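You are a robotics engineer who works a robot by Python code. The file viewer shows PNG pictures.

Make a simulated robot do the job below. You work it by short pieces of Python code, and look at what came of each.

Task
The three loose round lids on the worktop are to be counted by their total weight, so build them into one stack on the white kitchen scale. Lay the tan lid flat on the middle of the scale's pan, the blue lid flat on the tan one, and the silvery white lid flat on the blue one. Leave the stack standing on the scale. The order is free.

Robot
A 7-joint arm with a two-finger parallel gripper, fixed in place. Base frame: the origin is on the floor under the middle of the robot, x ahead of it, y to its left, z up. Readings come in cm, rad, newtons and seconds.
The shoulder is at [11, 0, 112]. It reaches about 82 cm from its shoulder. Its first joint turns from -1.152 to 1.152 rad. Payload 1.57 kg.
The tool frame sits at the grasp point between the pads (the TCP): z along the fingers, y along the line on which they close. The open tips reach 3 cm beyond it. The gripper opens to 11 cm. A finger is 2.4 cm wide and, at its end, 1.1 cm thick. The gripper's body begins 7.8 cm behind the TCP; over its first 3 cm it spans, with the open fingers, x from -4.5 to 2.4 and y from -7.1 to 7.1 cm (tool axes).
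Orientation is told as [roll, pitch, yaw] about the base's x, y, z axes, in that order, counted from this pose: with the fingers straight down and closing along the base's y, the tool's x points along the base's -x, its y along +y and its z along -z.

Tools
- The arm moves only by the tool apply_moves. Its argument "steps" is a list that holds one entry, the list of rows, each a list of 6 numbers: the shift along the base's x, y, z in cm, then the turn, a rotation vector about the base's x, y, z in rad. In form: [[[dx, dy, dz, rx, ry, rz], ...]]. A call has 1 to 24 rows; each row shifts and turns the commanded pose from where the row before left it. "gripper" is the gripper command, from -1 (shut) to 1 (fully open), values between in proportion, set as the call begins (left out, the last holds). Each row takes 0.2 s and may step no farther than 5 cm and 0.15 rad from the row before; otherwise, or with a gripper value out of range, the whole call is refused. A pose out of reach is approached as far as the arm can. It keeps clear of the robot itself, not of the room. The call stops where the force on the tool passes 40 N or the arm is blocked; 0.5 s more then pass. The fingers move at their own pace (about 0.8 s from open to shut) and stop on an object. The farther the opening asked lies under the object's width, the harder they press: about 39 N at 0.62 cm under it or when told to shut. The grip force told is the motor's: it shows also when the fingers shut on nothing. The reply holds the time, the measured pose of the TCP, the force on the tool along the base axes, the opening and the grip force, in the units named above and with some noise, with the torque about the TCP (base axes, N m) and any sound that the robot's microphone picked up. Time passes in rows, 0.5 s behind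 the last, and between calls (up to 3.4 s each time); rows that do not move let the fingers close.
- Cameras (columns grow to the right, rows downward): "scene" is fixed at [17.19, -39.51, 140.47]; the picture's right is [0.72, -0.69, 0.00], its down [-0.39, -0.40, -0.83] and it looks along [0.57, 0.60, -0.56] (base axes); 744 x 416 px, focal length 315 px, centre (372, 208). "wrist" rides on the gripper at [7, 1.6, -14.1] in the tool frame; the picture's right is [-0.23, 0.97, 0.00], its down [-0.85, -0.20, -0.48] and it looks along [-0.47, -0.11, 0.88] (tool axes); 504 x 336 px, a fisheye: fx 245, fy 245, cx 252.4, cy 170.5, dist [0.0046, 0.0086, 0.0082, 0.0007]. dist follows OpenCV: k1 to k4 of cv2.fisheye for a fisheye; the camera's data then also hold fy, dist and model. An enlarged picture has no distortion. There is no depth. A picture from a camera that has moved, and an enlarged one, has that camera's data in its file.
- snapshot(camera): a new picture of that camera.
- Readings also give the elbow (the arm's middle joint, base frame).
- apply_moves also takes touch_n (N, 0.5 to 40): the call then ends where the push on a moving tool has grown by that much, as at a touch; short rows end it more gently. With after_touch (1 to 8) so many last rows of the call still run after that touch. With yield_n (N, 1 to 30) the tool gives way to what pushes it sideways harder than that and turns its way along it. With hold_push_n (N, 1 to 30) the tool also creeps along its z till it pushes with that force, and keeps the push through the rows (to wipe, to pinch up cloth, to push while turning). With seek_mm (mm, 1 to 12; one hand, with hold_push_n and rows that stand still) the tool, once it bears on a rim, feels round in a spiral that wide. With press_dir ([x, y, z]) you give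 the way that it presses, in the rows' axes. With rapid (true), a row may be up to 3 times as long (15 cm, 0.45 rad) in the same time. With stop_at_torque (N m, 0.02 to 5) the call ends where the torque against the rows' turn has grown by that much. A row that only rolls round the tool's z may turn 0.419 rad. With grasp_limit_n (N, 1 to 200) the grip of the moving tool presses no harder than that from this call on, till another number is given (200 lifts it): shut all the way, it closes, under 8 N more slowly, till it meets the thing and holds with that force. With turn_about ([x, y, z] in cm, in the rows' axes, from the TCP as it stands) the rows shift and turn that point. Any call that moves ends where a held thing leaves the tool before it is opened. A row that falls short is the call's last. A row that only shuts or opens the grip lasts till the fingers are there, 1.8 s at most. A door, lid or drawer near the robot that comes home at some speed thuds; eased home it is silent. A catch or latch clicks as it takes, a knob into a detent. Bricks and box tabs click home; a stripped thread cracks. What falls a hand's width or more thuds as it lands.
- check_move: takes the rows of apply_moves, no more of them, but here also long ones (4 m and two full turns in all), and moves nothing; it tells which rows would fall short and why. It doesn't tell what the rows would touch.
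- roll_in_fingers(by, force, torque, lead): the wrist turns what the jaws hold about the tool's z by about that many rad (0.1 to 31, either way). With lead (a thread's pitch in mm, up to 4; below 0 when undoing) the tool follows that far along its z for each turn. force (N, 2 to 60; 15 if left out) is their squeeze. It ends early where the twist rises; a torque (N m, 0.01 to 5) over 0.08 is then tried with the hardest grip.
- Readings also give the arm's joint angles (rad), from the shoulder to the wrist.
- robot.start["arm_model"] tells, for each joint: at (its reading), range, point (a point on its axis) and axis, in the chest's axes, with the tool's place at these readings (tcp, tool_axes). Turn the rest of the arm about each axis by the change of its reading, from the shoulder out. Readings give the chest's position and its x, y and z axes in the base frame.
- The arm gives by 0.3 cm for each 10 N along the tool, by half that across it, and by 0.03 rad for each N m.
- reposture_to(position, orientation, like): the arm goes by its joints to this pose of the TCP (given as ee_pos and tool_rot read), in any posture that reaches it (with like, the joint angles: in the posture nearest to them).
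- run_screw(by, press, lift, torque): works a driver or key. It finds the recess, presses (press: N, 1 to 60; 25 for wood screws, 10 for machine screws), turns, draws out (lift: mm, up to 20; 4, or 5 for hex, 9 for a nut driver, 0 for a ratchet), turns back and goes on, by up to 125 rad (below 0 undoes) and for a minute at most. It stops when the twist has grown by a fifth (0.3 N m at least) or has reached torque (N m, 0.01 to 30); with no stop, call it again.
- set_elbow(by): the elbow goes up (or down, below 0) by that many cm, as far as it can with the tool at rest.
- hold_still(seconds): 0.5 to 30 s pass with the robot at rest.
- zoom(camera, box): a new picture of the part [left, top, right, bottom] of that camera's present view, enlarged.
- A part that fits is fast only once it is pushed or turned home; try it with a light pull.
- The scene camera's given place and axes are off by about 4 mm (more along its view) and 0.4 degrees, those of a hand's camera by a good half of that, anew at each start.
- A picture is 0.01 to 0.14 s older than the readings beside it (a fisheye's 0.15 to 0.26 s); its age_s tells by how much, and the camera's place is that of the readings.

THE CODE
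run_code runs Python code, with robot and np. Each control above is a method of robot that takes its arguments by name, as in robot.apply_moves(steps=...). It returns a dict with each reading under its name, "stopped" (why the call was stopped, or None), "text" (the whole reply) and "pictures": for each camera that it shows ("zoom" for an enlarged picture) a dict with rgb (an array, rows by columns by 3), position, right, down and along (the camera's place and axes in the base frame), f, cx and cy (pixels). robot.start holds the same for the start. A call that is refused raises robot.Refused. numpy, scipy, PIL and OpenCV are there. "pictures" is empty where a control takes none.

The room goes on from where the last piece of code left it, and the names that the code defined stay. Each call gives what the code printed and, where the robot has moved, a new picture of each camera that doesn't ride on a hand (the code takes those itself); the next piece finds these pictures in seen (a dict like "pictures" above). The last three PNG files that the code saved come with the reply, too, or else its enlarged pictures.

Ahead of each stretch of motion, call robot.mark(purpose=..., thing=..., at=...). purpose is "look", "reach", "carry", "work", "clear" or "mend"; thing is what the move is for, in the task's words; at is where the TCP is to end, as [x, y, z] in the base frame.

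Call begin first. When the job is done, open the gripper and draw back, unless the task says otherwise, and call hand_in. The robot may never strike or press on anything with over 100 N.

Request:
begin()

```text
The code runs in /workdir/runs/start0.
clock: 0.0
ee_pos: [37.93, 27.42, 115.65]
tool_rot: [-0.001, 0.002, -0.001]
ft_force: [0.4, 0.2, -0.6]
torque: [0.05, 0.02, -0.01]
opening: 10.99
gripper_force: 0.0
joint angles: [-0.852, 0.339, 0.093, 1.484, -0.031, 1.319, 0.946]
elbow: [20.09, 10.35, 142.65]
chest position: [10.98, 0.03, 112.06]
chest axes: [[1.0, 0.0, 0.0], [0.0, 1.0, 0.0], [0.0, 0.0, 1.0]]
at 0 s; pictures: scene
```

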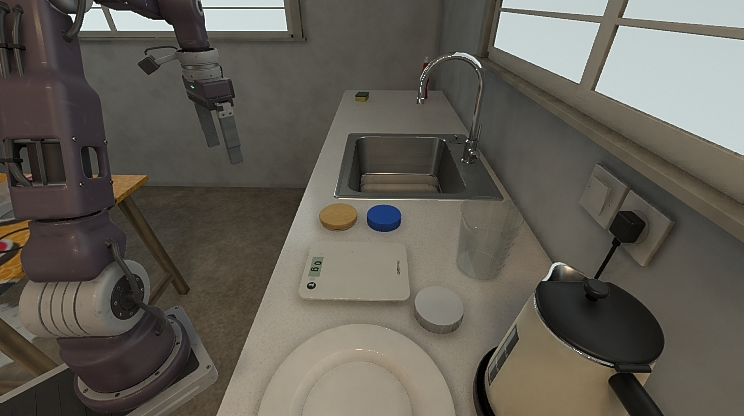

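```python
from PIL import Image
print(robot.start.keys())
print({k:v for k,v in robot.start['pictures']['scene'].items() if k!='rgb'})
print(robot.start['arm_model'])
z1=robot.zoom(camera='scene',box=[280,180,500,350])
z2=robot.zoom(camera='scene',box=[305,185,415,250])
w=robot.snapshot(camera='wrist')
for r in (z1,z2,w):
    for k,p in r['pictures'].items():
        print(k,p['rgb'].shape,{a:b for a,b in p.items() if a!='rgb'})
Image.fromarray(z1['pictures']['zoom']['rgb']).save('z1.png')
Image.fromarray(z2['pictures']['zoom']['rgb']).save('z2.png')
Image.fromarray(w['pictures']['wrist']['rgb']).save('w.png')
```

```text
dict_keys(['stopped', 'text', 'clock', 'ee_pos', 'tool_rot', 'ft_force', 'torque', 'opening', 'gripper_force', 'joint angles', 'elbow', 'chest position', 'chest axes', 'pictures', 'arm_model'])
{'position': array([ 17.19, -39.51, 140.47]), 'right': array([ 0.7239, -0.6899,  0.    ]), 'down': array([-0.3855, -0.4044, -0.8294]), 'along': array([ 0.5722,  0.6003, -0.5587]), 'f': 314.9, 'cx': 372.0, 'cy': 208.0, 'age_s': 0.043}
{'at': [-0.85085, 0.33877, 0.09268, 1.48423, -0.03176, 1.31964, 0.94614], 'range': [[-1.11701, 1.11701], [-1.46608, 2.05949], [-2.56563, 2.56563], [0.03491, 2.56563], [-2.86234, 2.86234], [-2.00713, 2.00713], [-3.00197, 3.00197]], 'point': [[0.0, 0.0, -11.4], [0.0, 0.0, 0.0], [2.21, 2.52, 9.52], [8.85, 10.47, 30.84], [13.73, 17.09, 31.51], [26.87, 27.39, 27.4], [26.88, 27.39, 21.0]], 'axis': [[0.0, 0.0, -1.0], [-0.7518, 0.6593, 0.0], [0.2191, 0.2499, 0.9432], [-0.8061, 0.5909, 0.0307], [0.5665, 0.7858, -0.2482], [-0.8112, 0.5848, 0.0], [0.0002, 0.0003, -1.0]], 'slides': [False, False, False, False, False, False, False], 'tcp': [26.88, 27.4, 3.7], 'tool_axes': [[-1.0, 0.0001, -0.0002], [0.0001, 1.0, 0.0003], [0.0002, 0.0003, -1.0]]}
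zoom (416, 744, 3) {'position': array([ 17.19, -39.51, 140.47]), 'right': array([ 0.7239, -0.6899,  0.    ]), 'down': array([-0.3855, -0.4044, -0.8294]), 'along': array([ 0.5722,  0.6003, -0.5587]), 'f': 770.7, 'cx': 328.0, 'cy': 68.5, 'age_s': 0.043}
zoom (416, 744, 3) {'position': array([ 17.19, -39.51, 140.47]), 'right': array([ 0.7239, -0.6899,  0.    ]), 'down': array([-0.3855, -0.4044, -0.8294]), 'along': array([ 0.5722,  0.6003, -0.5587]), 'f': 2015.6, 'cx': 448.8, 'cy': 147.2, 'age_s': 0.043}
wrist (336, 504, 3) {'position': array([ 30.8 ,  28.99, 129.74]), 'right': array([2.268e-01, 9.739e-01, 3.000e-04]), 'down': array([ 0.8556, -0.1994,  0.4776]), 'along': array([ 0.4652, -0.108 , -0.8785]), 'f': 245.0, 'cx': 252.4, 'cy': 170.5, 'fy': 245.0, 'dist': array([0.0046, 0.0086, 0.0082, 0.0007]), 'model': 'fisheye', 'age_s': 0.218}
at 0 s; pictures: z1.png, z2.png, w.png
```

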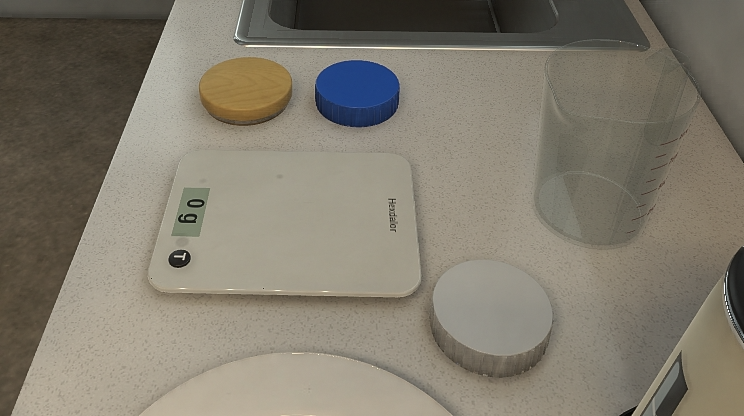

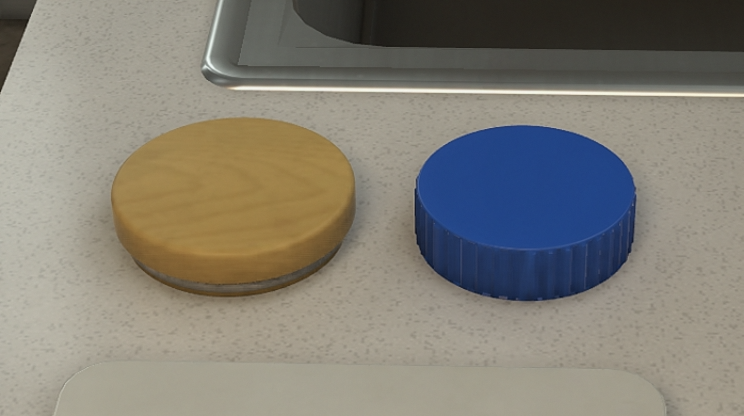

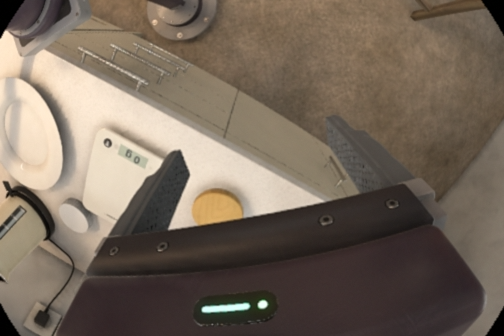

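```python
def zm(cam,box,name):
    r=robot.zoom(camera=cam,box=box); p=r['pictures']['zoom']
    Image.fromarray(p['rgb']).save(name+'.png')
    print(name,p['rgb'].shape,{a:b for a,b in p.items() if a!='rgb'})
    return p
Z1=z1['pictures']['zoom'];Z2=z2['pictures']['zoom'];W0=w['pictures']['wrist']
WA=zm('wrist',[50,115,190,240],'wa')
WB=zm('wrist',[175,170,265,240],'wb')
Z3=zm('scene',[290,232,420,310],'z3')
```

```text
wa (504, 504, 3) {'position': array([ 30.8 ,  28.99, 129.74]), 'right': array([2.268e-01, 9.739e-01, 3.000e-04]), 'down': array([ 0.8556, -0.1994,  0.4776]), 'along': array([ 0.4652, -0.108 , -0.8785]), 'f': 596.2, 'cx': 659.0, 'cy': 227.9, 'age_s': 0.218}
wb (504, 504, 3) {'position': array([ 30.8 ,  28.99, 129.74]), 'right': array([2.268e-01, 9.739e-01, 3.000e-04]), 'down': array([ 0.8556, -0.1994,  0.4776]), 'along': array([ 0.4652, -0.108 , -0.8785]), 'f': 1296.2, 'cx': 435.0, 'cy': 57.9, 'age_s': 0.218}
z3 (416, 744, 3) {'position': array([ 17.19, -39.51, 140.47]), 'right': array([ 0.7239, -0.6899,  0.    ]), 'down': array([-0.3855, -0.4044, -0.8294]), 'along': array([ 0.5722,  0.6003, -0.5587]), 'f': 1679.7, 'cx': 462.7, 'cy': -128.0, 'age_s': 0.043}
at 0 s; pictures: wa.png, wb.png, z3.png
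```

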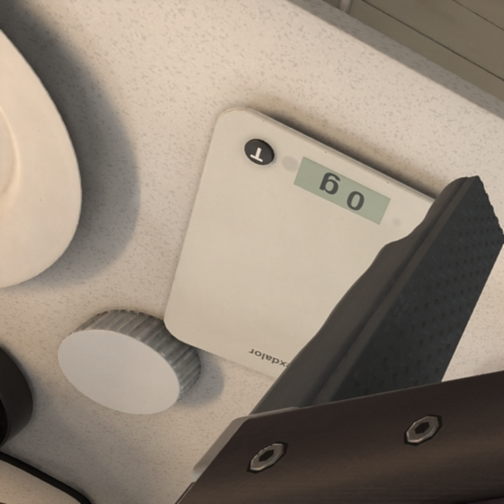

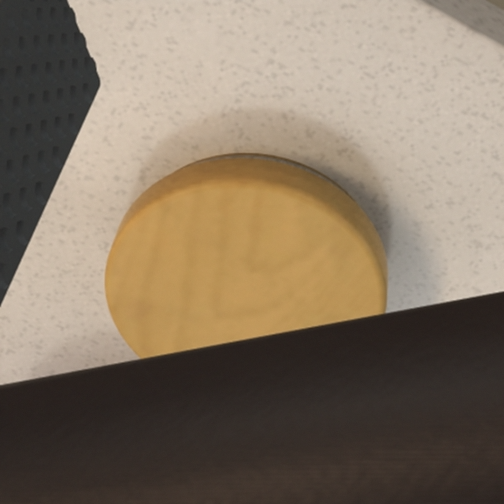

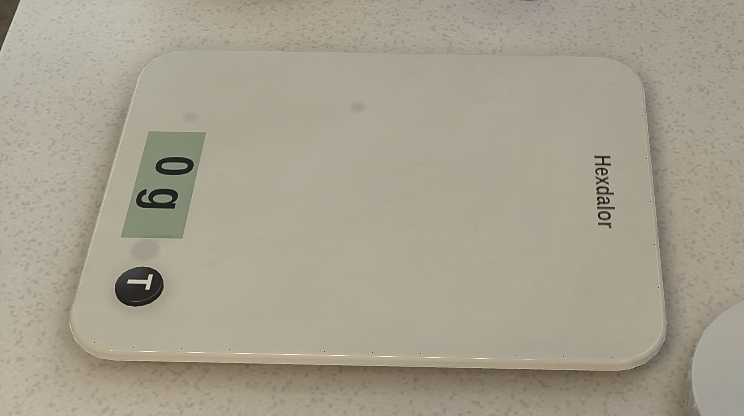

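```python
def ray(p,u,v):
    d=p['along']+p['right']*(u-p['cx'])/p['f']+p['down']*(v-p['cy'])/p['f']
    return np.array(p['position'],float),d/np.linalg.norm(d)
def tri(*obs):
    A=np.zeros((3,3));b=np.zeros(3);R=[]
    for p,u,v in obs:
        o,d=ray(p,u,v);M=np.eye(3)-np.outer(d,d);A+=M;b+=M@o;R.append((o,M))
    x=np.linalg.solve(A,b)
    return x.round(2),[round(float(np.linalg.norm(M@(x-o))),2) for o,M in R]
def onz(p,u,v,z):
    o,d=ray(p,u,v);return o+d*(z-o[2])/d[2]
def proj(p,X):
    X=np.asarray(X,float)-p['position'];a=X@p['along']
    return np.stack([p['cx']+p['f']*(X@p['right'])/a,p['cy']+p['f']*(X@p['down'])/a],-1)
for a,b in [((121,237),(307,157)),((183,238),(294,184)),((149,131),(391,196)),((206,132),(381,224)),((139,284),(259,153))]:
    print(tri((Z3,*a),(WA,*b)))
print('silver',tri((Z1,492.5,307),(WA,118,371)))
print('tan',tri((Z2,233,186),(WB,244,288)))
Z4=zm('scene',[400,275,480,340],'z4')
Z5=zm('scene',[308,195,370,237],'z5')
Z6=zm('scene',[353,195,415,237],'z6')
```

```text
(array([39.63,  2.88, 92.54]), [0.29, 0.29])
(array([41.24,  1.09, 92.64]), [0.24, 0.24])
(array([43.7 ,  7.04, 92.57]), [0.15, 0.15])
(array([45.48,  5.42, 92.54]), [0.23, 0.23])
(array([38.61,  0.15, 92.84]), [0.27, 0.27])
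silver (array([ 52.71, -20.47,  93.23]), [0.26, 0.26])
tan (array([57.7 , 15.72, 92.92]), [0.14, 0.14])
z4 (416, 744, 3) {'position': array([ 17.19, -39.51, 140.47]), 'right': array([ 0.7239, -0.6899,  0.    ]), 'down': array([-0.3855, -0.4044, -0.8294]), 'along': array([ 0.5722,  0.6003, -0.5587]), 'f': 2015.6, 'cx': -63.2, 'cy': -428.8, 'age_s': 0.043}
z5 (416, 744, 3) {'position': array([ 17.19, -39.51, 140.47]), 'right': array([ 0.7239, -0.6899,  0.    ]), 'down': array([-0.3855, -0.4044, -0.8294]), 'along': array([ 0.5722,  0.6003, -0.5587]), 'f': 3119.4, 'cx': 698.9, 'cy': 128.8, 'age_s': 0.043}
z6 (416, 744, 3) {'position': array([ 17.19, -39.51, 140.47]), 'right': array([ 0.7239, -0.6899,  0.    ]), 'down': array([-0.3855, -0.4044, -0.8294]), 'along': array([ 0.5722,  0.6003, -0.5587]), 'f': 3119.4, 'cx': 253.1, 'cy': 128.8, 'age_s': 0.043}
at 0 s; pictures: z4.png, z5.png, z6.png
```

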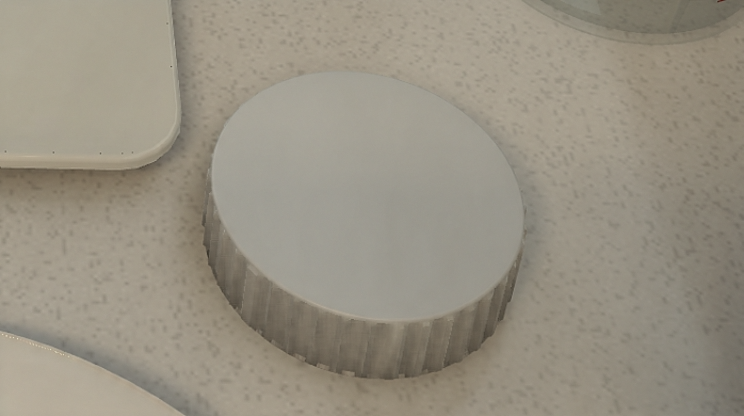

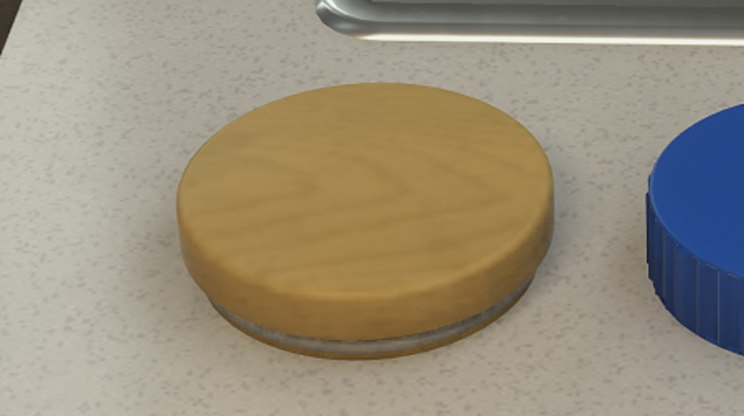

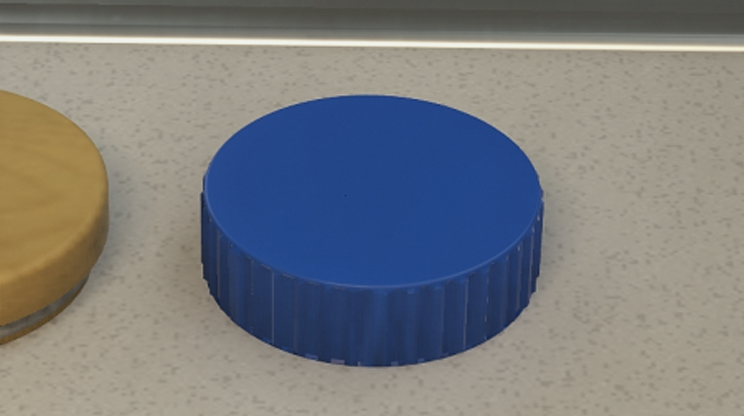

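```python
from scipy.optimize import least_squares
def circ(p,pts,z):
    P=np.array([onz(p,u,v,z)[:2] for u,v in pts])
    s=least_squares(lambda q:np.linalg.norm(P-q[:2],axis=1)-q[2],[*P.mean(0),4])
    return s.x.round(2),np.abs(s.fun).max().round(2)
def botz(p,pts,c,r,z0):
    s=least_squares(lambda q:[np.linalg.norm(onz(p,u,v,q[0])[:2]-c)-r for u,v in pts],[z0])
    return s.x.round(2),np.abs(s.fun).max().round(2)
sil=[(212,170),(228,118),(280,81),(340,71),(420,88),(490,140),(523,210),(505,270),(450,310),(390,320),(320,307),(250,263)]
silb=[(225,297),(262,340),(320,368),(380,379),(440,370),(490,335)]
tan=[(178,205),(200,150),(270,102),(370,83),(460,97),(530,139),(552,185),(520,245),(450,283),(360,297),(270,285),(205,250)]
tanb=[(195,280),(260,325),(360,340),(450,324),(520,283)]
tanb2=[(250,338),(300,354),(360,359),(430,351),(500,320)]
blu=[(204,190),(225,145),(290,107),(370,95),(450,107),(515,143),(540,190),(515,242),(450,276),(370,287),(290,274),(225,237)]
blub=[(225,315),(290,353),(370,366),(450,355),(515,318)]
for n,p,t,b,z in [('sil',Z4,sil,silb,93.1),('tan',Z5,tan,tanb,92.9),('blu',Z6,blu,blub,93.1)]:
    c,e=circ(p,t,z);print(n,c,e,botz(p,b,c[:2],c[2]+(0.07 if n!='tan' else 0),91))
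c,e=circ(Z5,tan,92.9)
for dr in (0.2,0.3,0.4,0.5): print(dr,botz(Z5,tanb2,c[:2],c[2]-dr,91))
print('wrist tan',circ(WB,[(105,280),(120,228),(170,195),(240,183),(310,200),(365,250),(384,300),(120,330),(140,355)],92.9))
print('wrist sil',circ(WA,[(58,352),(68,334),(95,330),(135,340),(168,365),(179,390),(165,410),(135,414),(95,402),(68,378)],93.1))
# scale edges
for n,pts in dict(far=[(190,50),(400,54),(590,57)],near=[(120,351),(370,356),(610,361)],left=[(137,85),(105,200),(74,310)],right=[(643,95),(653,200),(664,320)]).items():
    print(n,[onz(Z3,u,v,92.55).round(2)[:2].tolist() for u,v in pts])
print('glass',[onz(Z1,u,v,90.8).round(1) for u,v in [(535,205),(590,172),(645,215),(600,247)]])
```

```text
sil [ 52.63 -20.25   4.43] 0.05 (array([90.57]), np.float64(0.06))
tan [57.64 15.76  4.92] 0.12 (array([91.54]), np.float64(0.05))
blu [66.08  7.23  4.42] 0.06 (array([90.62]), np.float64(0.03))
0.2 (array([90.73]), np.float64(0.03))
0.3 (array([90.64]), np.float64(0.05))
0.4 (array([90.55]), np.float64(0.07))
0.5 (array([90.46]), np.float64(0.09))
wrist tan (array([58.23, 15.56,  4.93]), np.float64(0.14))
wrist sil (array([ 53.38, -20.97,   4.47]), np.float64(0.15))
far [[47.86, 10.1], [54.38, 3.51], [60.29, -2.4]]
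near [[36.15, -1.8], [42.49, -8.16], [48.54, -14.23]]
left [[44.83, 9.78], [39.98, 4.92], [36.0, 0.96]]
right [[60.09, -5.65], [55.69, -10.04], [51.36, -14.33]]
glass [array([ 66.4, -15.3,  90.8]), array([ 74. , -16.4,  90.8]), array([ 72.4, -22.9,  90.8]), array([ 66. , -22.1,  90.8])]
at 0 s; pictures: none, as the robot has not moved
```

```python
from scipy.spatial.transform import Rotation as Rot
from scipy.interpolate import BSpline
last=robot.start
def show(r):
    global last
    last=r
    print({k:r.get(k) for k in ['stopped','clock','ee_pos','tool_rot','ft_force','torque','opening','gripper_force']})
    for l in r['text'].split('\n'):
        if not any(l.startswith(k) for k in ['clock','ee_pos','tool_rot','ft_force','torque','opening','gripper_force','chest','elbow']): print('  ',l)
def rows_to(ctrl,yaw=None,n=None,step=3.5):
    P=np.array([last['ee_pos']]+list(ctrl),float)
    k=min(2,len(P)-1)
    kn=np.r_[np.zeros(k),np.linspace(0,1,len(P)-k+1),np.ones(k)]
    C=BSpline(kn,P,k)(np.linspace(0,1,400))
    s=np.r_[0,np.cumsum(np.linalg.norm(np.diff(C,axis=0),axis=1))]
    rv=np.zeros(3)
    if yaw is not None:
        rv=(Rot.from_euler('xyz',[0,0,yaw])*Rot.from_euler('xyz',last['tool_rot']).inv()).as_rotvec()
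    if n is None: n=int(max(3,np.ceil(1.5*s[-1]/step),np.ceil(1.5*np.linalg.norm(rv)/0.13)))
    t=np.linspace(0,1,n+1);e=3*t**2-2*t**3
    Q=np.stack([np.interp(e*s[-1],s,C[:,i]) for i in range(3)],1)
    return np.c_[np.diff(Q,axis=0),np.outer(np.diff(e),rv)].tolist()
YAW=-np.pi/4
tgt=[57.9,15.65,100.0]
rows=rows_to([[55,17.3,110],tgt],YAW)
print(len(rows),robot.check_move(steps=[rows])['text'])
robot.mark(purpose='reach',thing='tan lid',at=tgt)
r=robot.apply_moves(steps=[rows],gripper=1);show(r)
W1=robot.snapshot(camera='wrist')['pictures']['wrist']
Image.fromarray(W1['rgb']).resize((1008,672),Image.LANCZOS).save('w.png')
WC=zm('wrist',[145,40,375,230],'wc')
```

```text
13 every row is in reach
{'stopped': None, 'clock': 3.1, 'ee_pos': [57.78, 15.74, 100.12], 'tool_rot': [-0.004, -0.005, -0.783], 'ft_force': [-1.1, -0.7, 0.1], 'torque': [-0.03, 0.04, -0.03], 'opening': 10.99, 'gripper_force': 0.1}
   joint angles: [-0.475, 0.836, -0.112, 1.222, 0.087, 1.089, 1.143]
   joints allow a turn about the tool's z of: [2.269, -4.887]
wc (504, 504, 3) {'position': array([ 54.1 ,  21.89, 114.13]), 'right': array([ 0.8484,  0.5294, -0.0026]), 'down': array([ 0.4644, -0.7418,  0.484 ]), 'along': array([ 0.2543, -0.4117, -0.875 ]), 'f': 446.4, 'cx': 232.2, 'cy': 335.9, 'age_s': 0.224}
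at 3 s; pictures: scene, w.png, wc.png
```

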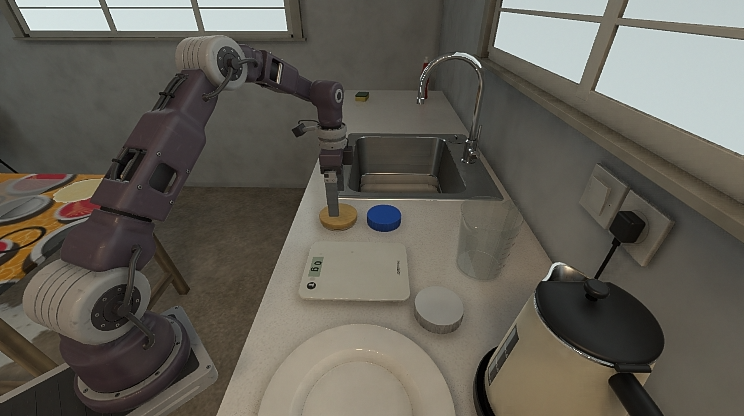

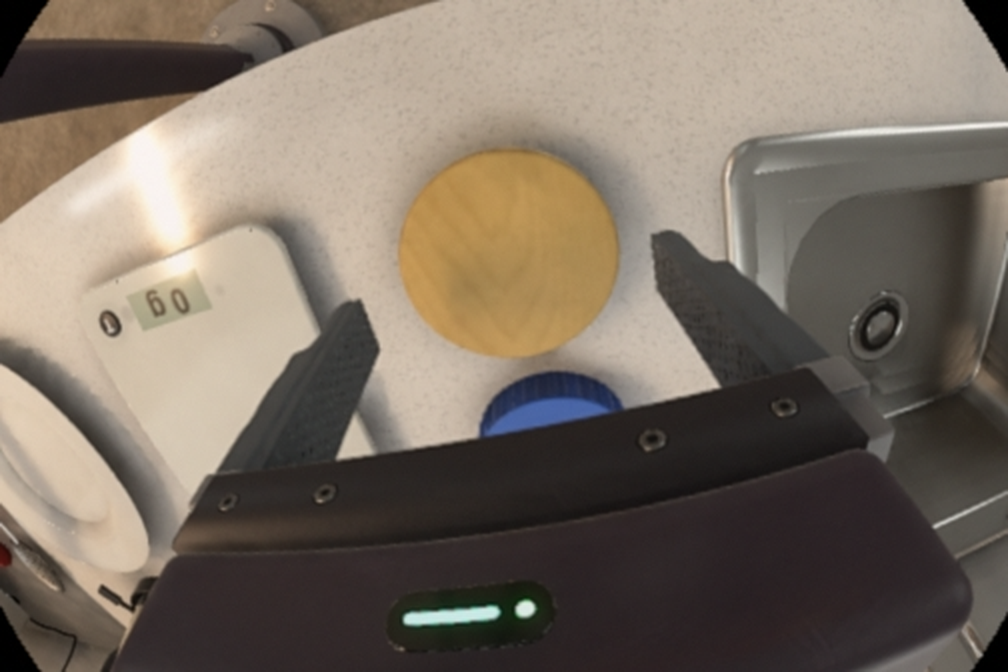

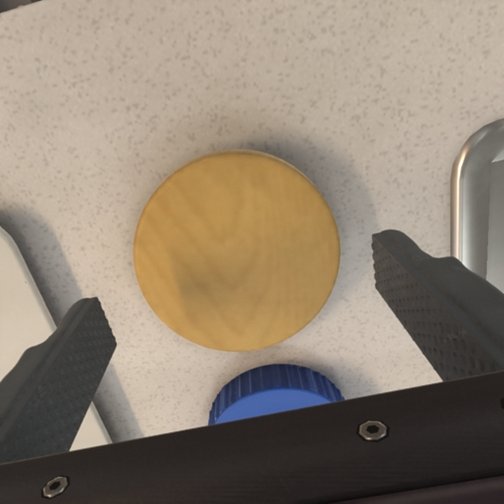

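```python
import cv2
def contour(p,fn,seed):
    m=fn(p['rgb'].astype(int)).astype(np.uint8)
    n,l=cv2.connectedComponents(m);m=(l==l[seed[1],seed[0]]).astype(np.uint8)
    c=max(cv2.findContours(m,cv2.RETR_EXTERNAL,cv2.CHAIN_APPROX_NONE)[0],key=len)[:,0,:]
    return c+0.5
tanf=lambda a:(a[...,0]-a[...,2])/(a[...,0]+1)>0.38
c=contour(WC,tanf,(237,250))
for z in (92.0,92.4,92.7,93.0): print(z,circ(WC,c[::4],z))
E1=np.array([1,-1,0])/2**.5;E2=np.array([1,1,0])/2**.5
ee=np.array(last['ee_pos'])
for u,v in [(97,297),(117,344),(372,235),(376,286)]:
    X=onz(WC,u,v,ee[2]-3)-ee;print((X@E1).round(2),(X@E2).round(2))
WD=zm('wrist',[35,105,165,215],'wd')
Z7=zm('scene',[295,160,405,240],'z7')
```

```text
92.0 (array([58.41, 15.29,  5.34]), np.float64(0.07))
92.4 (array([58.33, 15.41,  5.24]), np.float64(0.07))
92.7 (array([58.28, 15.5 ,  5.17]), np.float64(0.07))
93.0 (array([58.22, 15.59,  5.1 ]), np.float64(0.07))
-0.86 -5.48
1.46 -5.45
-0.93 5.86
1.25 5.85
wd (504, 504, 3) {'position': array([ 54.1 ,  21.89, 114.13]), 'right': array([ 0.8484,  0.5294, -0.0026]), 'down': array([ 0.4644, -0.7418,  0.484 ]), 'along': array([ 0.2543, -0.4117, -0.875 ]), 'f': 581.6, 'cx': 720.5, 'cy': 287.8, 'age_s': 0.224}
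z7 (416, 744, 3) {'position': array([ 17.19, -39.51, 140.47]), 'right': array([ 0.7239, -0.6899,  0.    ]), 'down': array([-0.3855, -0.4044, -0.8294]), 'along': array([ 0.5722,  0.6003, -0.5587]), 'f': 1637.7, 'cx': 486.4, 'cy': 249.6, 'age_s': 0.049}
at 3 s; pictures: wd.png, z7.png
```

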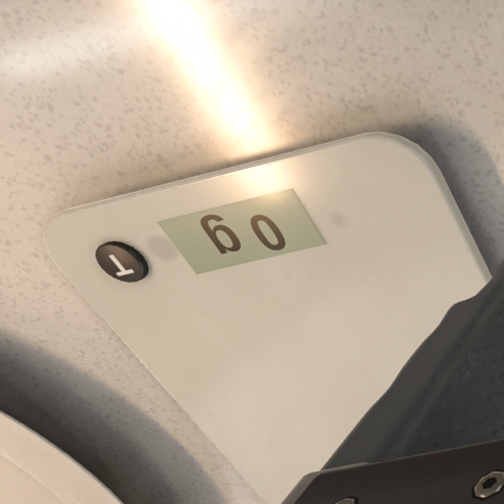

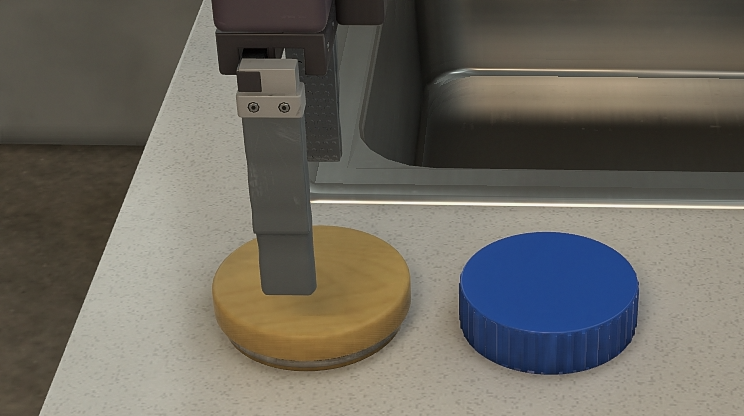

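```python
R0=np.diag([-1.,1,-1])
def toolR(rot): return Rot.from_euler('xyz',rot).as_matrix()@R0
pose0=(np.array(robot.start['ee_pos']),toolR(robot.start['tool_rot']))
pose1=(np.array(last['ee_pos']),toolR(last['tool_rot']))
for p in (WA,WB): p['pose']=pose0
for p in (WC,WD): p['pose']=pose1
WE=zm('wrist',[155,135,215,195],'we');WF=zm('wrist',[305,100,365,160],'wf')
for p in (WE,WF): p['pose']=pose1
Z8=zm('scene',[305,178,367,222],'z8')
print(pose1[1].T@(WC['position']-pose1[0]),pose0[1].T@(WA['position']-pose0[0]))
```

```text
we (504, 504, 3) {'position': array([ 54.1 ,  21.89, 114.13]), 'right': array([ 0.8484,  0.5294, -0.0026]), 'down': array([ 0.4644, -0.7418,  0.484 ]), 'along': array([ 0.2543, -0.4117, -0.875 ]), 'f': 1876.5, 'cx': 792.9, 'cy': 297.3, 'age_s': 0.224}
wf (504, 504, 3) {'position': array([ 54.1 ,  21.89, 114.13]), 'right': array([ 0.8484,  0.5294, -0.0026]), 'down': array([ 0.4644, -0.7418,  0.484 ]), 'along': array([ 0.2543, -0.4117, -0.875 ]), 'f': 1732.1, 'cx': -377.9, 'cy': 565.6, 'age_s': 0.224}
z8 (416, 744, 3) {'position': array([ 17.19, -39.51, 140.47]), 'right': array([ 0.7239, -0.6899,  0.    ]), 'down': array([-0.3855, -0.4044, -0.8294]), 'along': array([ 0.5722,  0.6003, -0.5587]), 'f': 2977.6, 'cx': 712.4, 'cy': 283.6, 'age_s': 0.049}
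[  6.87651461   1.70702582 -14.05149848] [  7.15973215   1.54879273 -14.07726453]
at 3 s; pictures: we.png, wf.png, z8.png
```

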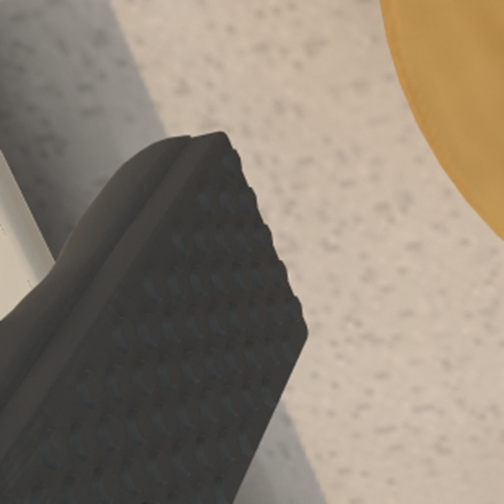

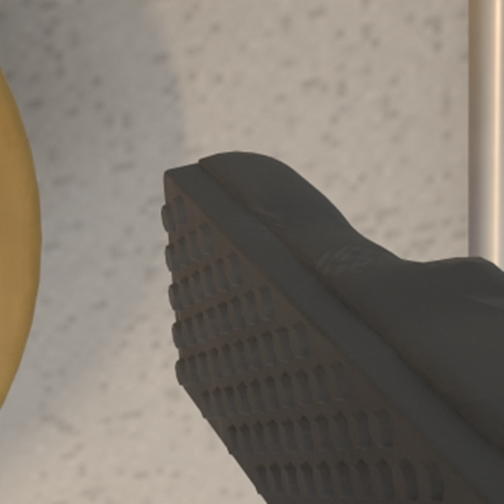

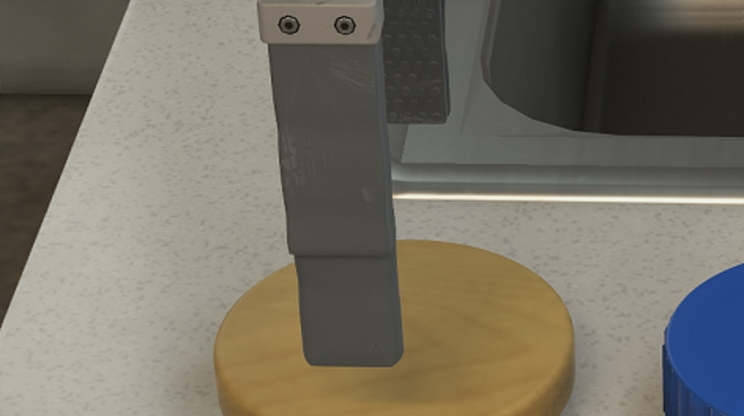

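```python
Mt=np.array([[-0.227,0.974,0],[-0.855,-0.199,-0.479],[-0.467,-0.109,0.878]]).T
U,_,Vt=np.linalg.svd(Mt);Mt=U@Vt
def camR(p): return np.stack([p['right'],p['down'],p['along']],1)
def tool_from_cam(p):
    R=camR(p)@Mt.T;return p['position']-R@np.array([7,1.6,-14.1]),R
for p in (WA,WC):
    t,R=tool_from_cam(p);print(t.round(2),Rot.from_matrix(R@R0).as_euler('xyz').round(4))
def adj(p,e):
    C=camR(p);q=dict(p);q['position']=p['position']+C@e[:3]
    C=C@Rot.from_rotvec(e[3:]).as_matrix();q['right'],q['down'],q['along']=C.T;return q
ctan=contour(WC,tanf,(237,250))[::25]
def dist_ray(p,u,v,X):
    o,d=ray(p,u,v);return np.cross(d,X-o)
def rad(p,pts,z,c): return np.array([np.linalg.norm(onz(p,u,v,z)[:2]-c) for u,v in pts])
disp=[((121,237),(307,157),(158,221)),((183,238),(294,184),(196,274)),((149,131),(391,196),(292,188)),((206,132),(381,224),(328,244))]
def res(x):
    es,ew,n0,n1=x[:6],x[6:12],x[12:18],x[18:24]
    zs,zt=x[24:26];T=x[26:30];S=x[30:34];B=x[34:38];D=x[38:46].reshape(4,2);tipz,ztb=x[46:48]
    r=[es/[.4,.4,.6,.007,.007,.007],ew/[.23,.23,.3,.004,.004,.004],n0/[.06,.06,.06,.003,.003,.003],n1/[.06,.06,.06,.003,.003,.003],[(tipz-3)/.15]]
    s=lambda p:adj(p,es);w0=lambda p:adj(p,ew+n0);w1=lambda p:adj(p,ew+n1)
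    for (a,b,c),d in zip(disp,D):
        X=np.r_[d,zs];r+=[dist_ray(s(Z3),*a,X)/.06,dist_ray(w0(WA),*b,X)/.08,dist_ray(w1(WD),*c,X)/.06]
    t,R=tool_from_cam(adj(WC,n1))
    for p,uv,X in [(WE,(224,131),(1.1,-5.55)),(WE,(308,333),(-1.1,-5.55)),(WF,(164,172),(1.1,5.55)),(WF,(181,385),(-1.1,5.55))]:
        r.append(dist_ray(w1(p),*uv,t+R@np.r_[X,tipz])/.07)
    r.append(dist_ray(s(Z8),353,366,t+R@np.r_[0,-6.45,tipz])/.12)
    r.append(dist_ray(s(Z8),445,124,t+R@np.r_[-1.1,5.55,tipz])/.12)
    r.append((rad(s(Z5),tan,T[2],T[:2])-(T[3]-.07))/.1)
    r.append((rad(s(Z5),tanb,ztb,T[:2])-T[3])/.1)
    r.append((np.minimum(rad(w1(WC),ctan,T[2]-.1,T[:2]),rad(w1(WC),ctan,ztb,T[:2]))-T[3])/.08)
    r.append((rad(s(Z4),sil,S[2],S[:2])-S[3])/.08);r.append((rad(s(Z4),silb,zt,S[:2])-S[3]-.07)/.08)
    r.append((rad(w0(WA),[(58,352),(68,334),(95,330),(135,340),(168,365),(179,390),(165,410),(135,414),(95,402),(68,378)],S[2],S[:2])-S[3])/.2)
    r.append((rad(s(Z6),blu,B[2],B[:2])-B[3])/.08);r.append((rad(s(Z6),blub,zt,B[:2])-B[3]-.07)/.08)
    r.append((rad(w1(WC),[(217,420),(240,399),(280,390),(320,397)],B[2],B[:2])-B[3])/.12)
    r.append((rad(w1(WC),[(230,381),(255,368),(280,364),(310,369)],zt,B[:2])-B[3]-.07)/.12)
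    return np.concatenate(r)
x0=np.r_[np.zeros(24),92.5,90.6,58,15.6,93,5,52.8,-20.4,93.1,4.4,66.1,7.2,93.1,4.4,39.6,2.9,41.2,1.1,43.7,7,45.5,5.4,3,91.5]
sol=least_squares(res,x0);x=sol.x;sd=np.sqrt(np.diag(np.linalg.inv(sol.jac.T@sol.jac)))
np.set_printoptions(suppress=True,precision=3)
print('cost',sol.cost,len(sol.fun))
for n,a,b in [('es',0,6),('ew',6,12),('n0',12,18),('n1',18,24),('zs,zt',24,26),('T',26,30),('S',30,34),('B',34,38),('tip',46,48)]: print(n,x[a:b],sd[a:b])
ES,EW=x[:6],x[6:12]
print(tool_from_cam(adj(WC,x[18:24]))[0])
```

```text
[ 37.78  27.4  115.63] [0.0008 0.0016 0.0001]
[ 57.94  15.73 100.07] [-0.0036 -0.0048 -0.784 ]
cost 16.58363560662779 172
es [ 0.195 -0.379  0.206  0.001  0.001 -0.004] [0.276 0.258 0.37  0.003 0.003 0.004]
ew [-0.127 -0.137  0.2   -0.001 -0.     0.002] [0.069 0.092 0.136 0.003 0.003 0.003]
n0 [-0.002  0.035  0.003 -0.003  0.    -0.   ] [0.058 0.057 0.059 0.002 0.002 0.003]
n1 [-0.029 -0.033  0.005  0.002 -0.001  0.001] [0.058 0.057 0.059 0.003 0.003 0.002]
zs,zt [92.833 91.125] [0.166 0.19 ]
T [57.944 15.662 93.361  4.953] [0.092 0.086 0.17  0.029]
S [ 52.989 -20.234  93.653   4.404] [0.161 0.195 0.191 0.033]
B [66.368  7.206 93.595  4.405] [0.132 0.116 0.181 0.031]
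tip [ 2.964 92.063] [0.131 0.174]
[ 57.868  15.748 100.038]
at 3 s; pictures: none, as the robot has not moved
```

```python
cmd=np.array([57.87,15.73,100.05])
def go(ctrl,n=None,step=3.5,**kw):
    global cmd,last
    last=dict(last);last['ee_pos']=cmd.tolist()
    rows=rows_to(ctrl,None,n,step)
    r=robot.apply_moves(steps=[rows],**kw);show(r)
    cmd=np.array(ctrl[-1],float) if r['stopped'] is None else np.array(r['ee_pos'],float)
    return r
def grip(g,n=1,**kw):
    r=robot.apply_moves(steps=[[[0]*6]*n],gripper=g,**kw);show(r);return r
tgt=[57.94,15.66,94.7]
robot.mark(purpose='reach',thing='tan lid',at=tgt)
r=go([tgt],n=5,touch_n=6)
if r['stopped'] is None:
    grip(-1,grasp_limit_n=20)
WG=zm('wrist',[145,40,375,230],'wg')
Z9=zm('scene',[305,190,375,240],'z9')
```

```text
{'stopped': None, 'clock': 5.9, 'ee_pos': [57.95, 15.6, 94.7], 'tool_rot': [-0.003, -0.005, -0.782], 'ft_force': [-0.1, -0.2, -0.1], 'torque': [0.0, 0.01, 0.03], 'opening': 10.99, 'gripper_force': 0.1}
   joint angles: [-0.475, 0.915, -0.113, 1.283, 0.103, 0.951, 1.127]
   joints allow a turn about the tool's z of: [2.269, -4.887]
{'stopped': None, 'clock': 7.1, 'ee_pos': [57.86, 15.61, 94.76], 'tool_rot': [0.0, -0.004, -0.782], 'ft_force': [1.3, -0.1, 1.0], 'torque': [0.0, 0.05, 0.01], 'opening': 9.89, 'gripper_force': 18.4}
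   mean force: [-0.32, -0.17, 0.22]
   joint angles: [-0.476, 0.913, -0.113, 1.29, 0.105, 0.944, 1.127]
   joints allow a turn about the tool's z of: [2.269, -4.887]
wg (504, 504, 3) {'position': array([ 54.02,  21.74, 108.86]), 'right': array([ 0.848,  0.531, -0.001]), 'down': array([ 0.466, -0.743,  0.481]), 'along': array([ 0.255, -0.408, -0.876]), 'f': 446.4, 'cx': 232.2, 'cy': 335.9, 'age_s': 0.228}
z9 (416, 744, 3) {'position': array([ 17.19, -39.51, 140.47]), 'right': array([ 0.724, -0.69 ,  0.   ]), 'down': array([-0.386, -0.404, -0.829]), 'along': array([ 0.572,  0.6  , -0.559]), 'f': 2620.3, 'cx': 638.2, 'cy': 149.8, 'age_s': 0.053}
at 7 s; pictures: scene, wg.png, z9.png
```

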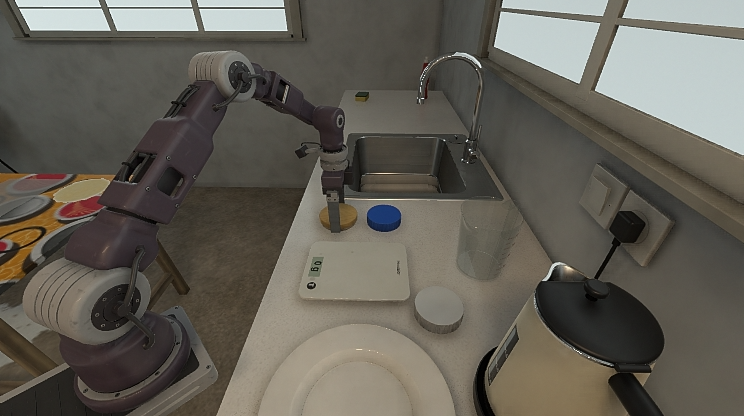

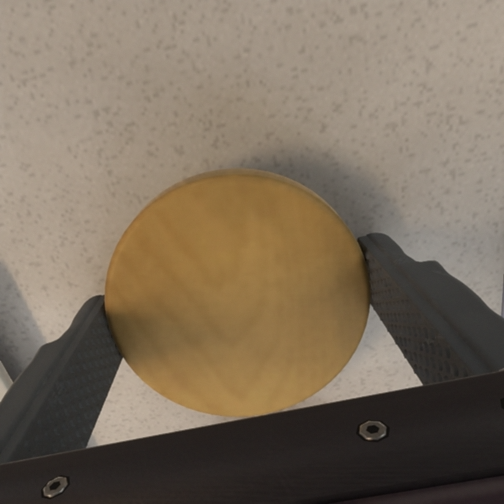

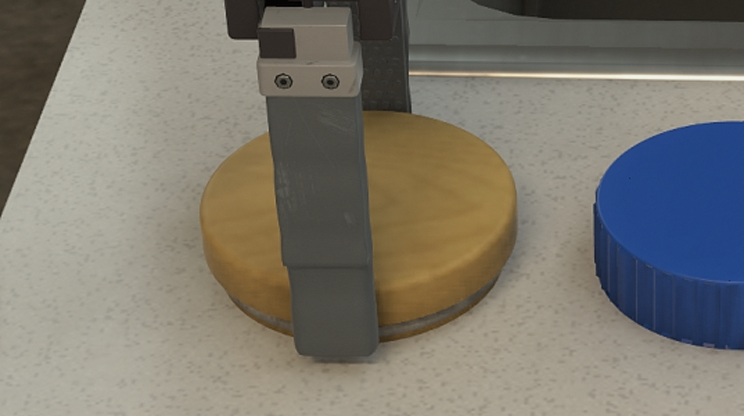

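```python
sZ3=adj(Z3,ES);v={}
for n,pts in dict(far=[(190,50),(400,54),(590,57)],near=[(120,353),(370,358),(610,363)],left=[(137,85),(104,200),(73,310)],right=[(643,95),(653,200),(664,320)]).items():
    P=np.array([onz(sZ3,a,b,92.83) for a,b in pts]);v[n]=(P@(E2 if n in('far','near') else E1));print(n,v[n])
SC=E1*(v['left'].mean()+v['right'].mean())/2+E2*(v['far'].mean()+v['near'].mean())/2
print(SC);PL=SC+0.4*E1
robot.mark(purpose='carry',thing='tan lid',at=[PL[0],PL[1],96.4])
r=go([[cmd[0],cmd[1],100.5],[PL[0],PL[1],100.5],[PL[0],PL[1],97.1]],step=3.2)
if r['stopped'] is None:
    r=robot.apply_moves(steps=[[[0,0,-0.12,0,0,0]]*10],touch_n=2.5);show(r)
WH=zm('wrist',[100,0,400,250],'wh')
Z10=zm('scene',[290,225,420,310],'z10')
```

```text
far [41.366 41.372 41.42 ]
near [24.571 24.604 24.627]
left [25.071 25.047 25.047]
right [46.753 46.753 46.738]
[48.716 -2.056  0.   ]
{'stopped': None, 'clock': 10.0, 'ee_pos': [48.91, -2.45, 97.15], 'tool_rot': [0.0, -0.004, -0.782], 'ft_force': [0.8, 0.0, -0.1], 'torque': [-0.02, 0.02, 0.03], 'opening': 9.89, 'gripper_force': 18.4}
   joint angles: [-0.175, 0.604, -0.166, 1.878, 0.147, 0.668, 0.703]
   joints allow a turn about the tool's z of: [3.142, -4.887]
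{'stopped': "stopped in row 7: the force on the tool changed by as much as was asked; the commanded pose now lies on the row's line, as far along as the tool got", 'clock': 11.9, 'ee_pos': [49.07, -2.49, 96.49], 'tool_rot': [0.0, -0.004, -0.782], 'ft_force': [-0.3, 0.7, -0.3], 'torque': [-0.01, 0.03, 0.02], 'opening': 9.89, 'gripper_force': 18.4}
   joint angles: [-0.175, 0.616, -0.164, 1.885, 0.15, 0.651, 0.702]
   joints allow a turn about the tool's z of: [3.142, -4.887]
   stopped in row 7: the force on the tool changed by as much as was asked; the commanded pose now lies on the row's line, as far along as the tool got
wh (504, 504, 3) {'position': array([ 45.14,   3.72, 110.47]), 'right': array([0.848, 0.53 , 0.001]), 'down': array([ 0.464, -0.743,  0.483]), 'along': array([ 0.257, -0.409, -0.875]), 'f': 294.6, 'cx': 257.2, 'cy': 338.7, 'age_s': 0.204}
z10 (416, 744, 3) {'position': array([ 17.19, -39.51, 140.47]), 'right': array([ 0.724, -0.69 ,  0.   ]), 'down': array([-0.386, -0.404, -0.829]), 'along': array([ 0.572,  0.6  , -0.559]), 'f': 1541.3, 'cx': 455.2, 'cy': -83.2, 'age_s': 0.029}
at 12 s; pictures: scene, wh.png, z10.png
```

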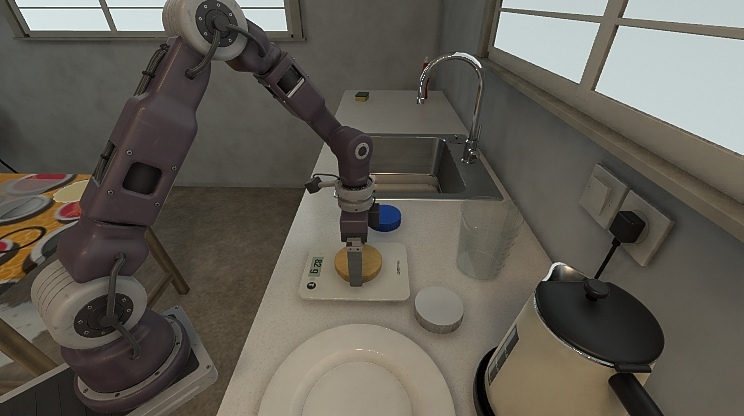

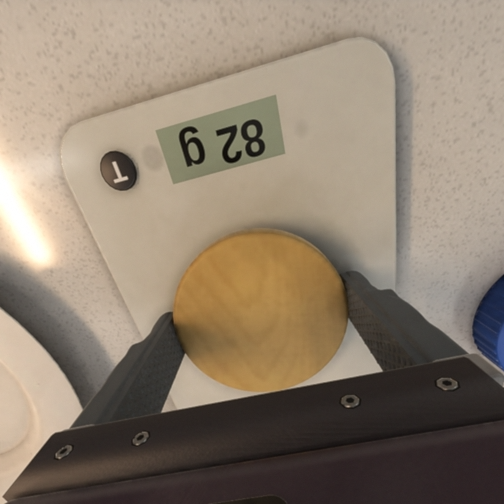

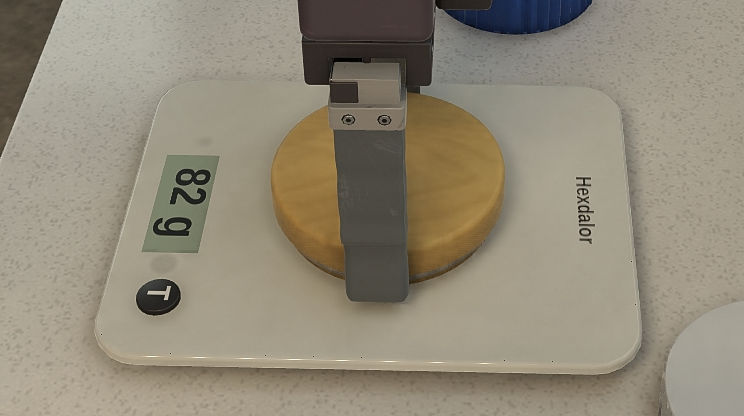

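```python
cmd=np.array([49.0,-2.38,96.46])
robot.mark(purpose='clear',thing='tan lid',at=cmd.tolist())
grip(1)
WI=zm('wrist',[145,40,375,230],'wi')
B=[66.37,7.22]
robot.mark(purpose='reach',thing='blue lid',at=[*B,94.8])
r=go([[cmd[0],cmd[1],98],[cmd[0],cmd[1],101.3],[*B,101.3],[*B,97.6]],step=3.4)
WJ=zm('wrist',[145,40,375,230],'wj')
Z11=zm('scene',[325,238,395,290],'z11')
bluf=lambda a:(a[...,2]-a[...,0])/(a[...,2]+1)>0.25
c=contour(WJ,bluf,(237,270));print(circ(adj(WJ,EW),c[c[:,1]>260][::3],93.55),tool_from_cam(WJ)[0])
c=contour(WI,tanf,(237,270));print(circ(adj(WI,EW),c[(c[:,1]>270)&(c[:,1]<405)][::3],94.97),tool_from_cam(WI)[0])
```

```text
{'stopped': None, 'clock': 12.7, 'ee_pos': [49.07, -2.49, 96.49], 'tool_rot': [0.0, -0.004, -0.782], 'ft_force': [0.3, 0.3, -0.3], 'torque': [0.0, -0.01, -0.01], 'opening': 10.99, 'gripper_force': 0.2}
   mean force: [0.25, -0.11, 0.1]
   joint angles: [-0.175, 0.616, -0.164, 1.885, 0.15, 0.651, 0.702]
   joints allow a turn about the tool's z of: [3.142, -4.887]
wi (504, 504, 3) {'position': array([ 45.14,   3.72, 110.47]), 'right': array([0.848, 0.53 , 0.001]), 'down': array([ 0.464, -0.743,  0.483]), 'along': array([ 0.257, -0.41 , -0.875]), 'f': 446.4, 'cx': 232.2, 'cy': 335.9, 'age_s': 0.205}
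{'stopped': None, 'clock': 15.5, 'ee_pos': [66.4, 7.11, 97.72], 'tool_rot': [0.001, -0.003, -0.784], 'ft_force': [0.0, 0.0, -0.5], 'torque': [0.0, 0.0, -0.03], 'opening': 10.99, 'gripper_force': 0.0}
   joint angles: [-0.222, 1.114, -0.037, 0.696, 0.033, 1.332, 0.983]
   joints allow a turn about the tool's z of: [2.094, -4.363]
wj (504, 504, 3) {'position': array([ 62.55,  13.19, 111.66]), 'right': array([0.849, 0.528, 0.   ]), 'down': array([ 0.463, -0.745,  0.479]), 'along': array([ 0.254, -0.407, -0.878]), 'f': 446.4, 'cx': 232.2, 'cy': 335.9, 'age_s': 0.207}
z11 (416, 744, 3) {'position': array([ 17.19, -39.51, 140.47]), 'right': array([ 0.724, -0.69 ,  0.   ]), 'down': array([-0.386, -0.404, -0.829]), 'along': array([ 0.572,  0.6  , -0.559]), 'f': 2519.5, 'cx': 468.0, 'cy': -240.0, 'age_s': 0.032}
(array([66.53,  7.15,  4.36]), np.float64(0.04)) [66.376  7.108 97.562]
(array([49.12, -2.53,  4.98]), np.float64(0.11)) [49.02  -2.405 96.405]
at 15 s; pictures: scene, wi.png, wj.png, z11.png
```

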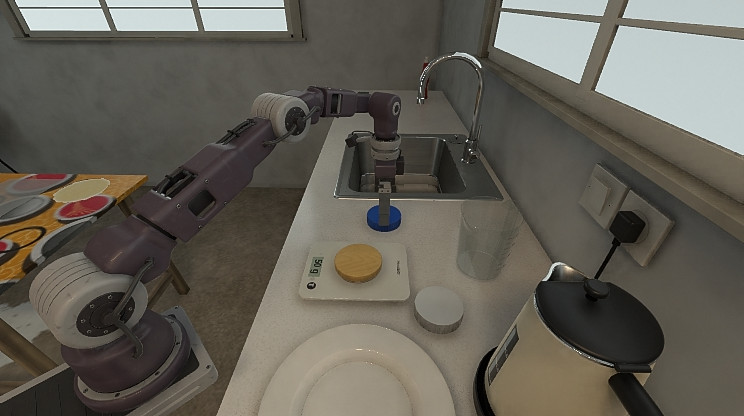

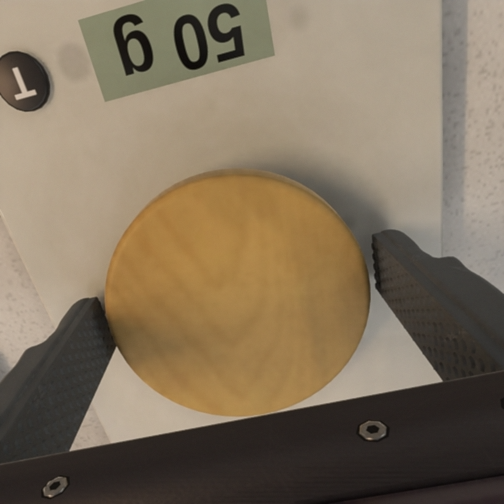

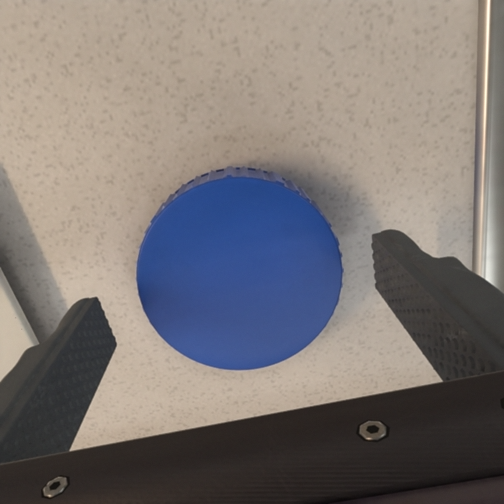

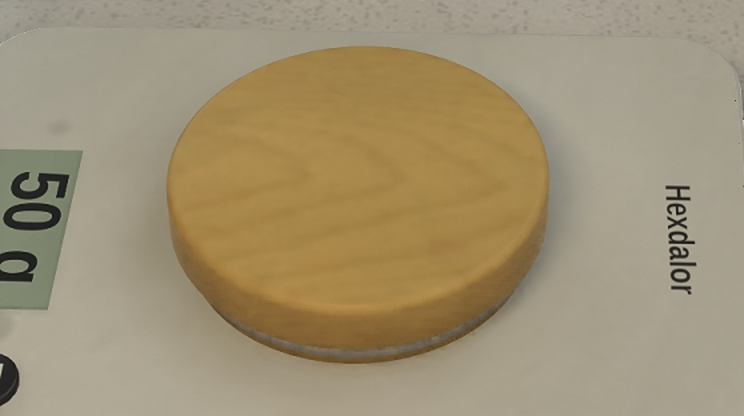

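```python
print('tan by scene',circ(adj(Z11,ES),[(167,180),(190,118),(260,66),(365,46),(460,63),(525,112),(548,175),(520,246),(450,293),(350,310),(260,293),(190,243)],95.05))
cmd=np.array([66.38,7.13,97.6])
tgt=[66.48,7.18,94.8]
robot.mark(purpose='reach',thing='blue lid',at=tgt)
r=go([tgt],n=4)
if r['stopped'] is None: grip(-1,grasp_limit_n=15)
WK=zm('wrist',[145,40,375,230],'wk')
c=contour(WK,bluf,(237,270));print(circ(adj(WK,EW),c[(c[:,1]>300)&(c[:,1]<405)][::3],93.55),tool_from_cam(WK)[0])
Z12=zm('scene',[350,190,420,240],'z12')
```

```text
tan by scene (array([49.18, -2.2 ,  4.98]), np.float64(0.04))
{'stopped': None, 'clock': 16.5, 'ee_pos': [66.54, 7.23, 94.8], 'tool_rot': [0.003, -0.003, -0.784], 'ft_force': [0.4, -0.4, -0.1], 'torque': [0.06, 0.01, -0.01], 'opening': 10.99, 'gripper_force': 0.0}
   joint angles: [-0.225, 1.152, -0.042, 0.723, 0.038, 1.267, 0.981]
   joints allow a turn about the tool's z of: [2.094, -4.363]
{'stopped': None, 'clock': 18.2, 'ee_pos': [66.55, 7.21, 94.8], 'tool_rot': [0.003, -0.003, -0.784], 'ft_force': [0.4, -0.1, 0.6], 'torque': [0.01, -0.02, 0.02], 'opening': 8.81, 'gripper_force': 15.2}
   mean force: [0.04, -0.02, 0.22]
   joint angles: [-0.225, 1.152, -0.04, 0.723, 0.038, 1.265, 0.979]
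   joints allow a turn about the tool's z of: [2.094, -4.363]
wk (504, 504, 3) {'position': array([ 62.77,  13.25, 108.81]), 'right': array([0.849, 0.528, 0.003]), 'down': array([ 0.463, -0.746,  0.478]), 'along': array([ 0.255, -0.405, -0.878]), 'f': 446.4, 'cx': 232.2, 'cy': 335.9, 'age_s': 0.229}
(array([66.54,  7.3 ,  4.43]), np.float64(0.09)) [66.612  7.2   94.705]
z12 (416, 744, 3) {'position': array([ 17.19, -39.51, 140.47]), 'right': array([ 0.724, -0.69 ,  0.   ]), 'down': array([-0.386, -0.404, -0.829]), 'along': array([ 0.572,  0.6  , -0.559]), 'f': 2620.3, 'cx': 263.8, 'cy': 149.8, 'age_s': 0.021}
at 18 s; pictures: scene, wk.png, z12.png
```

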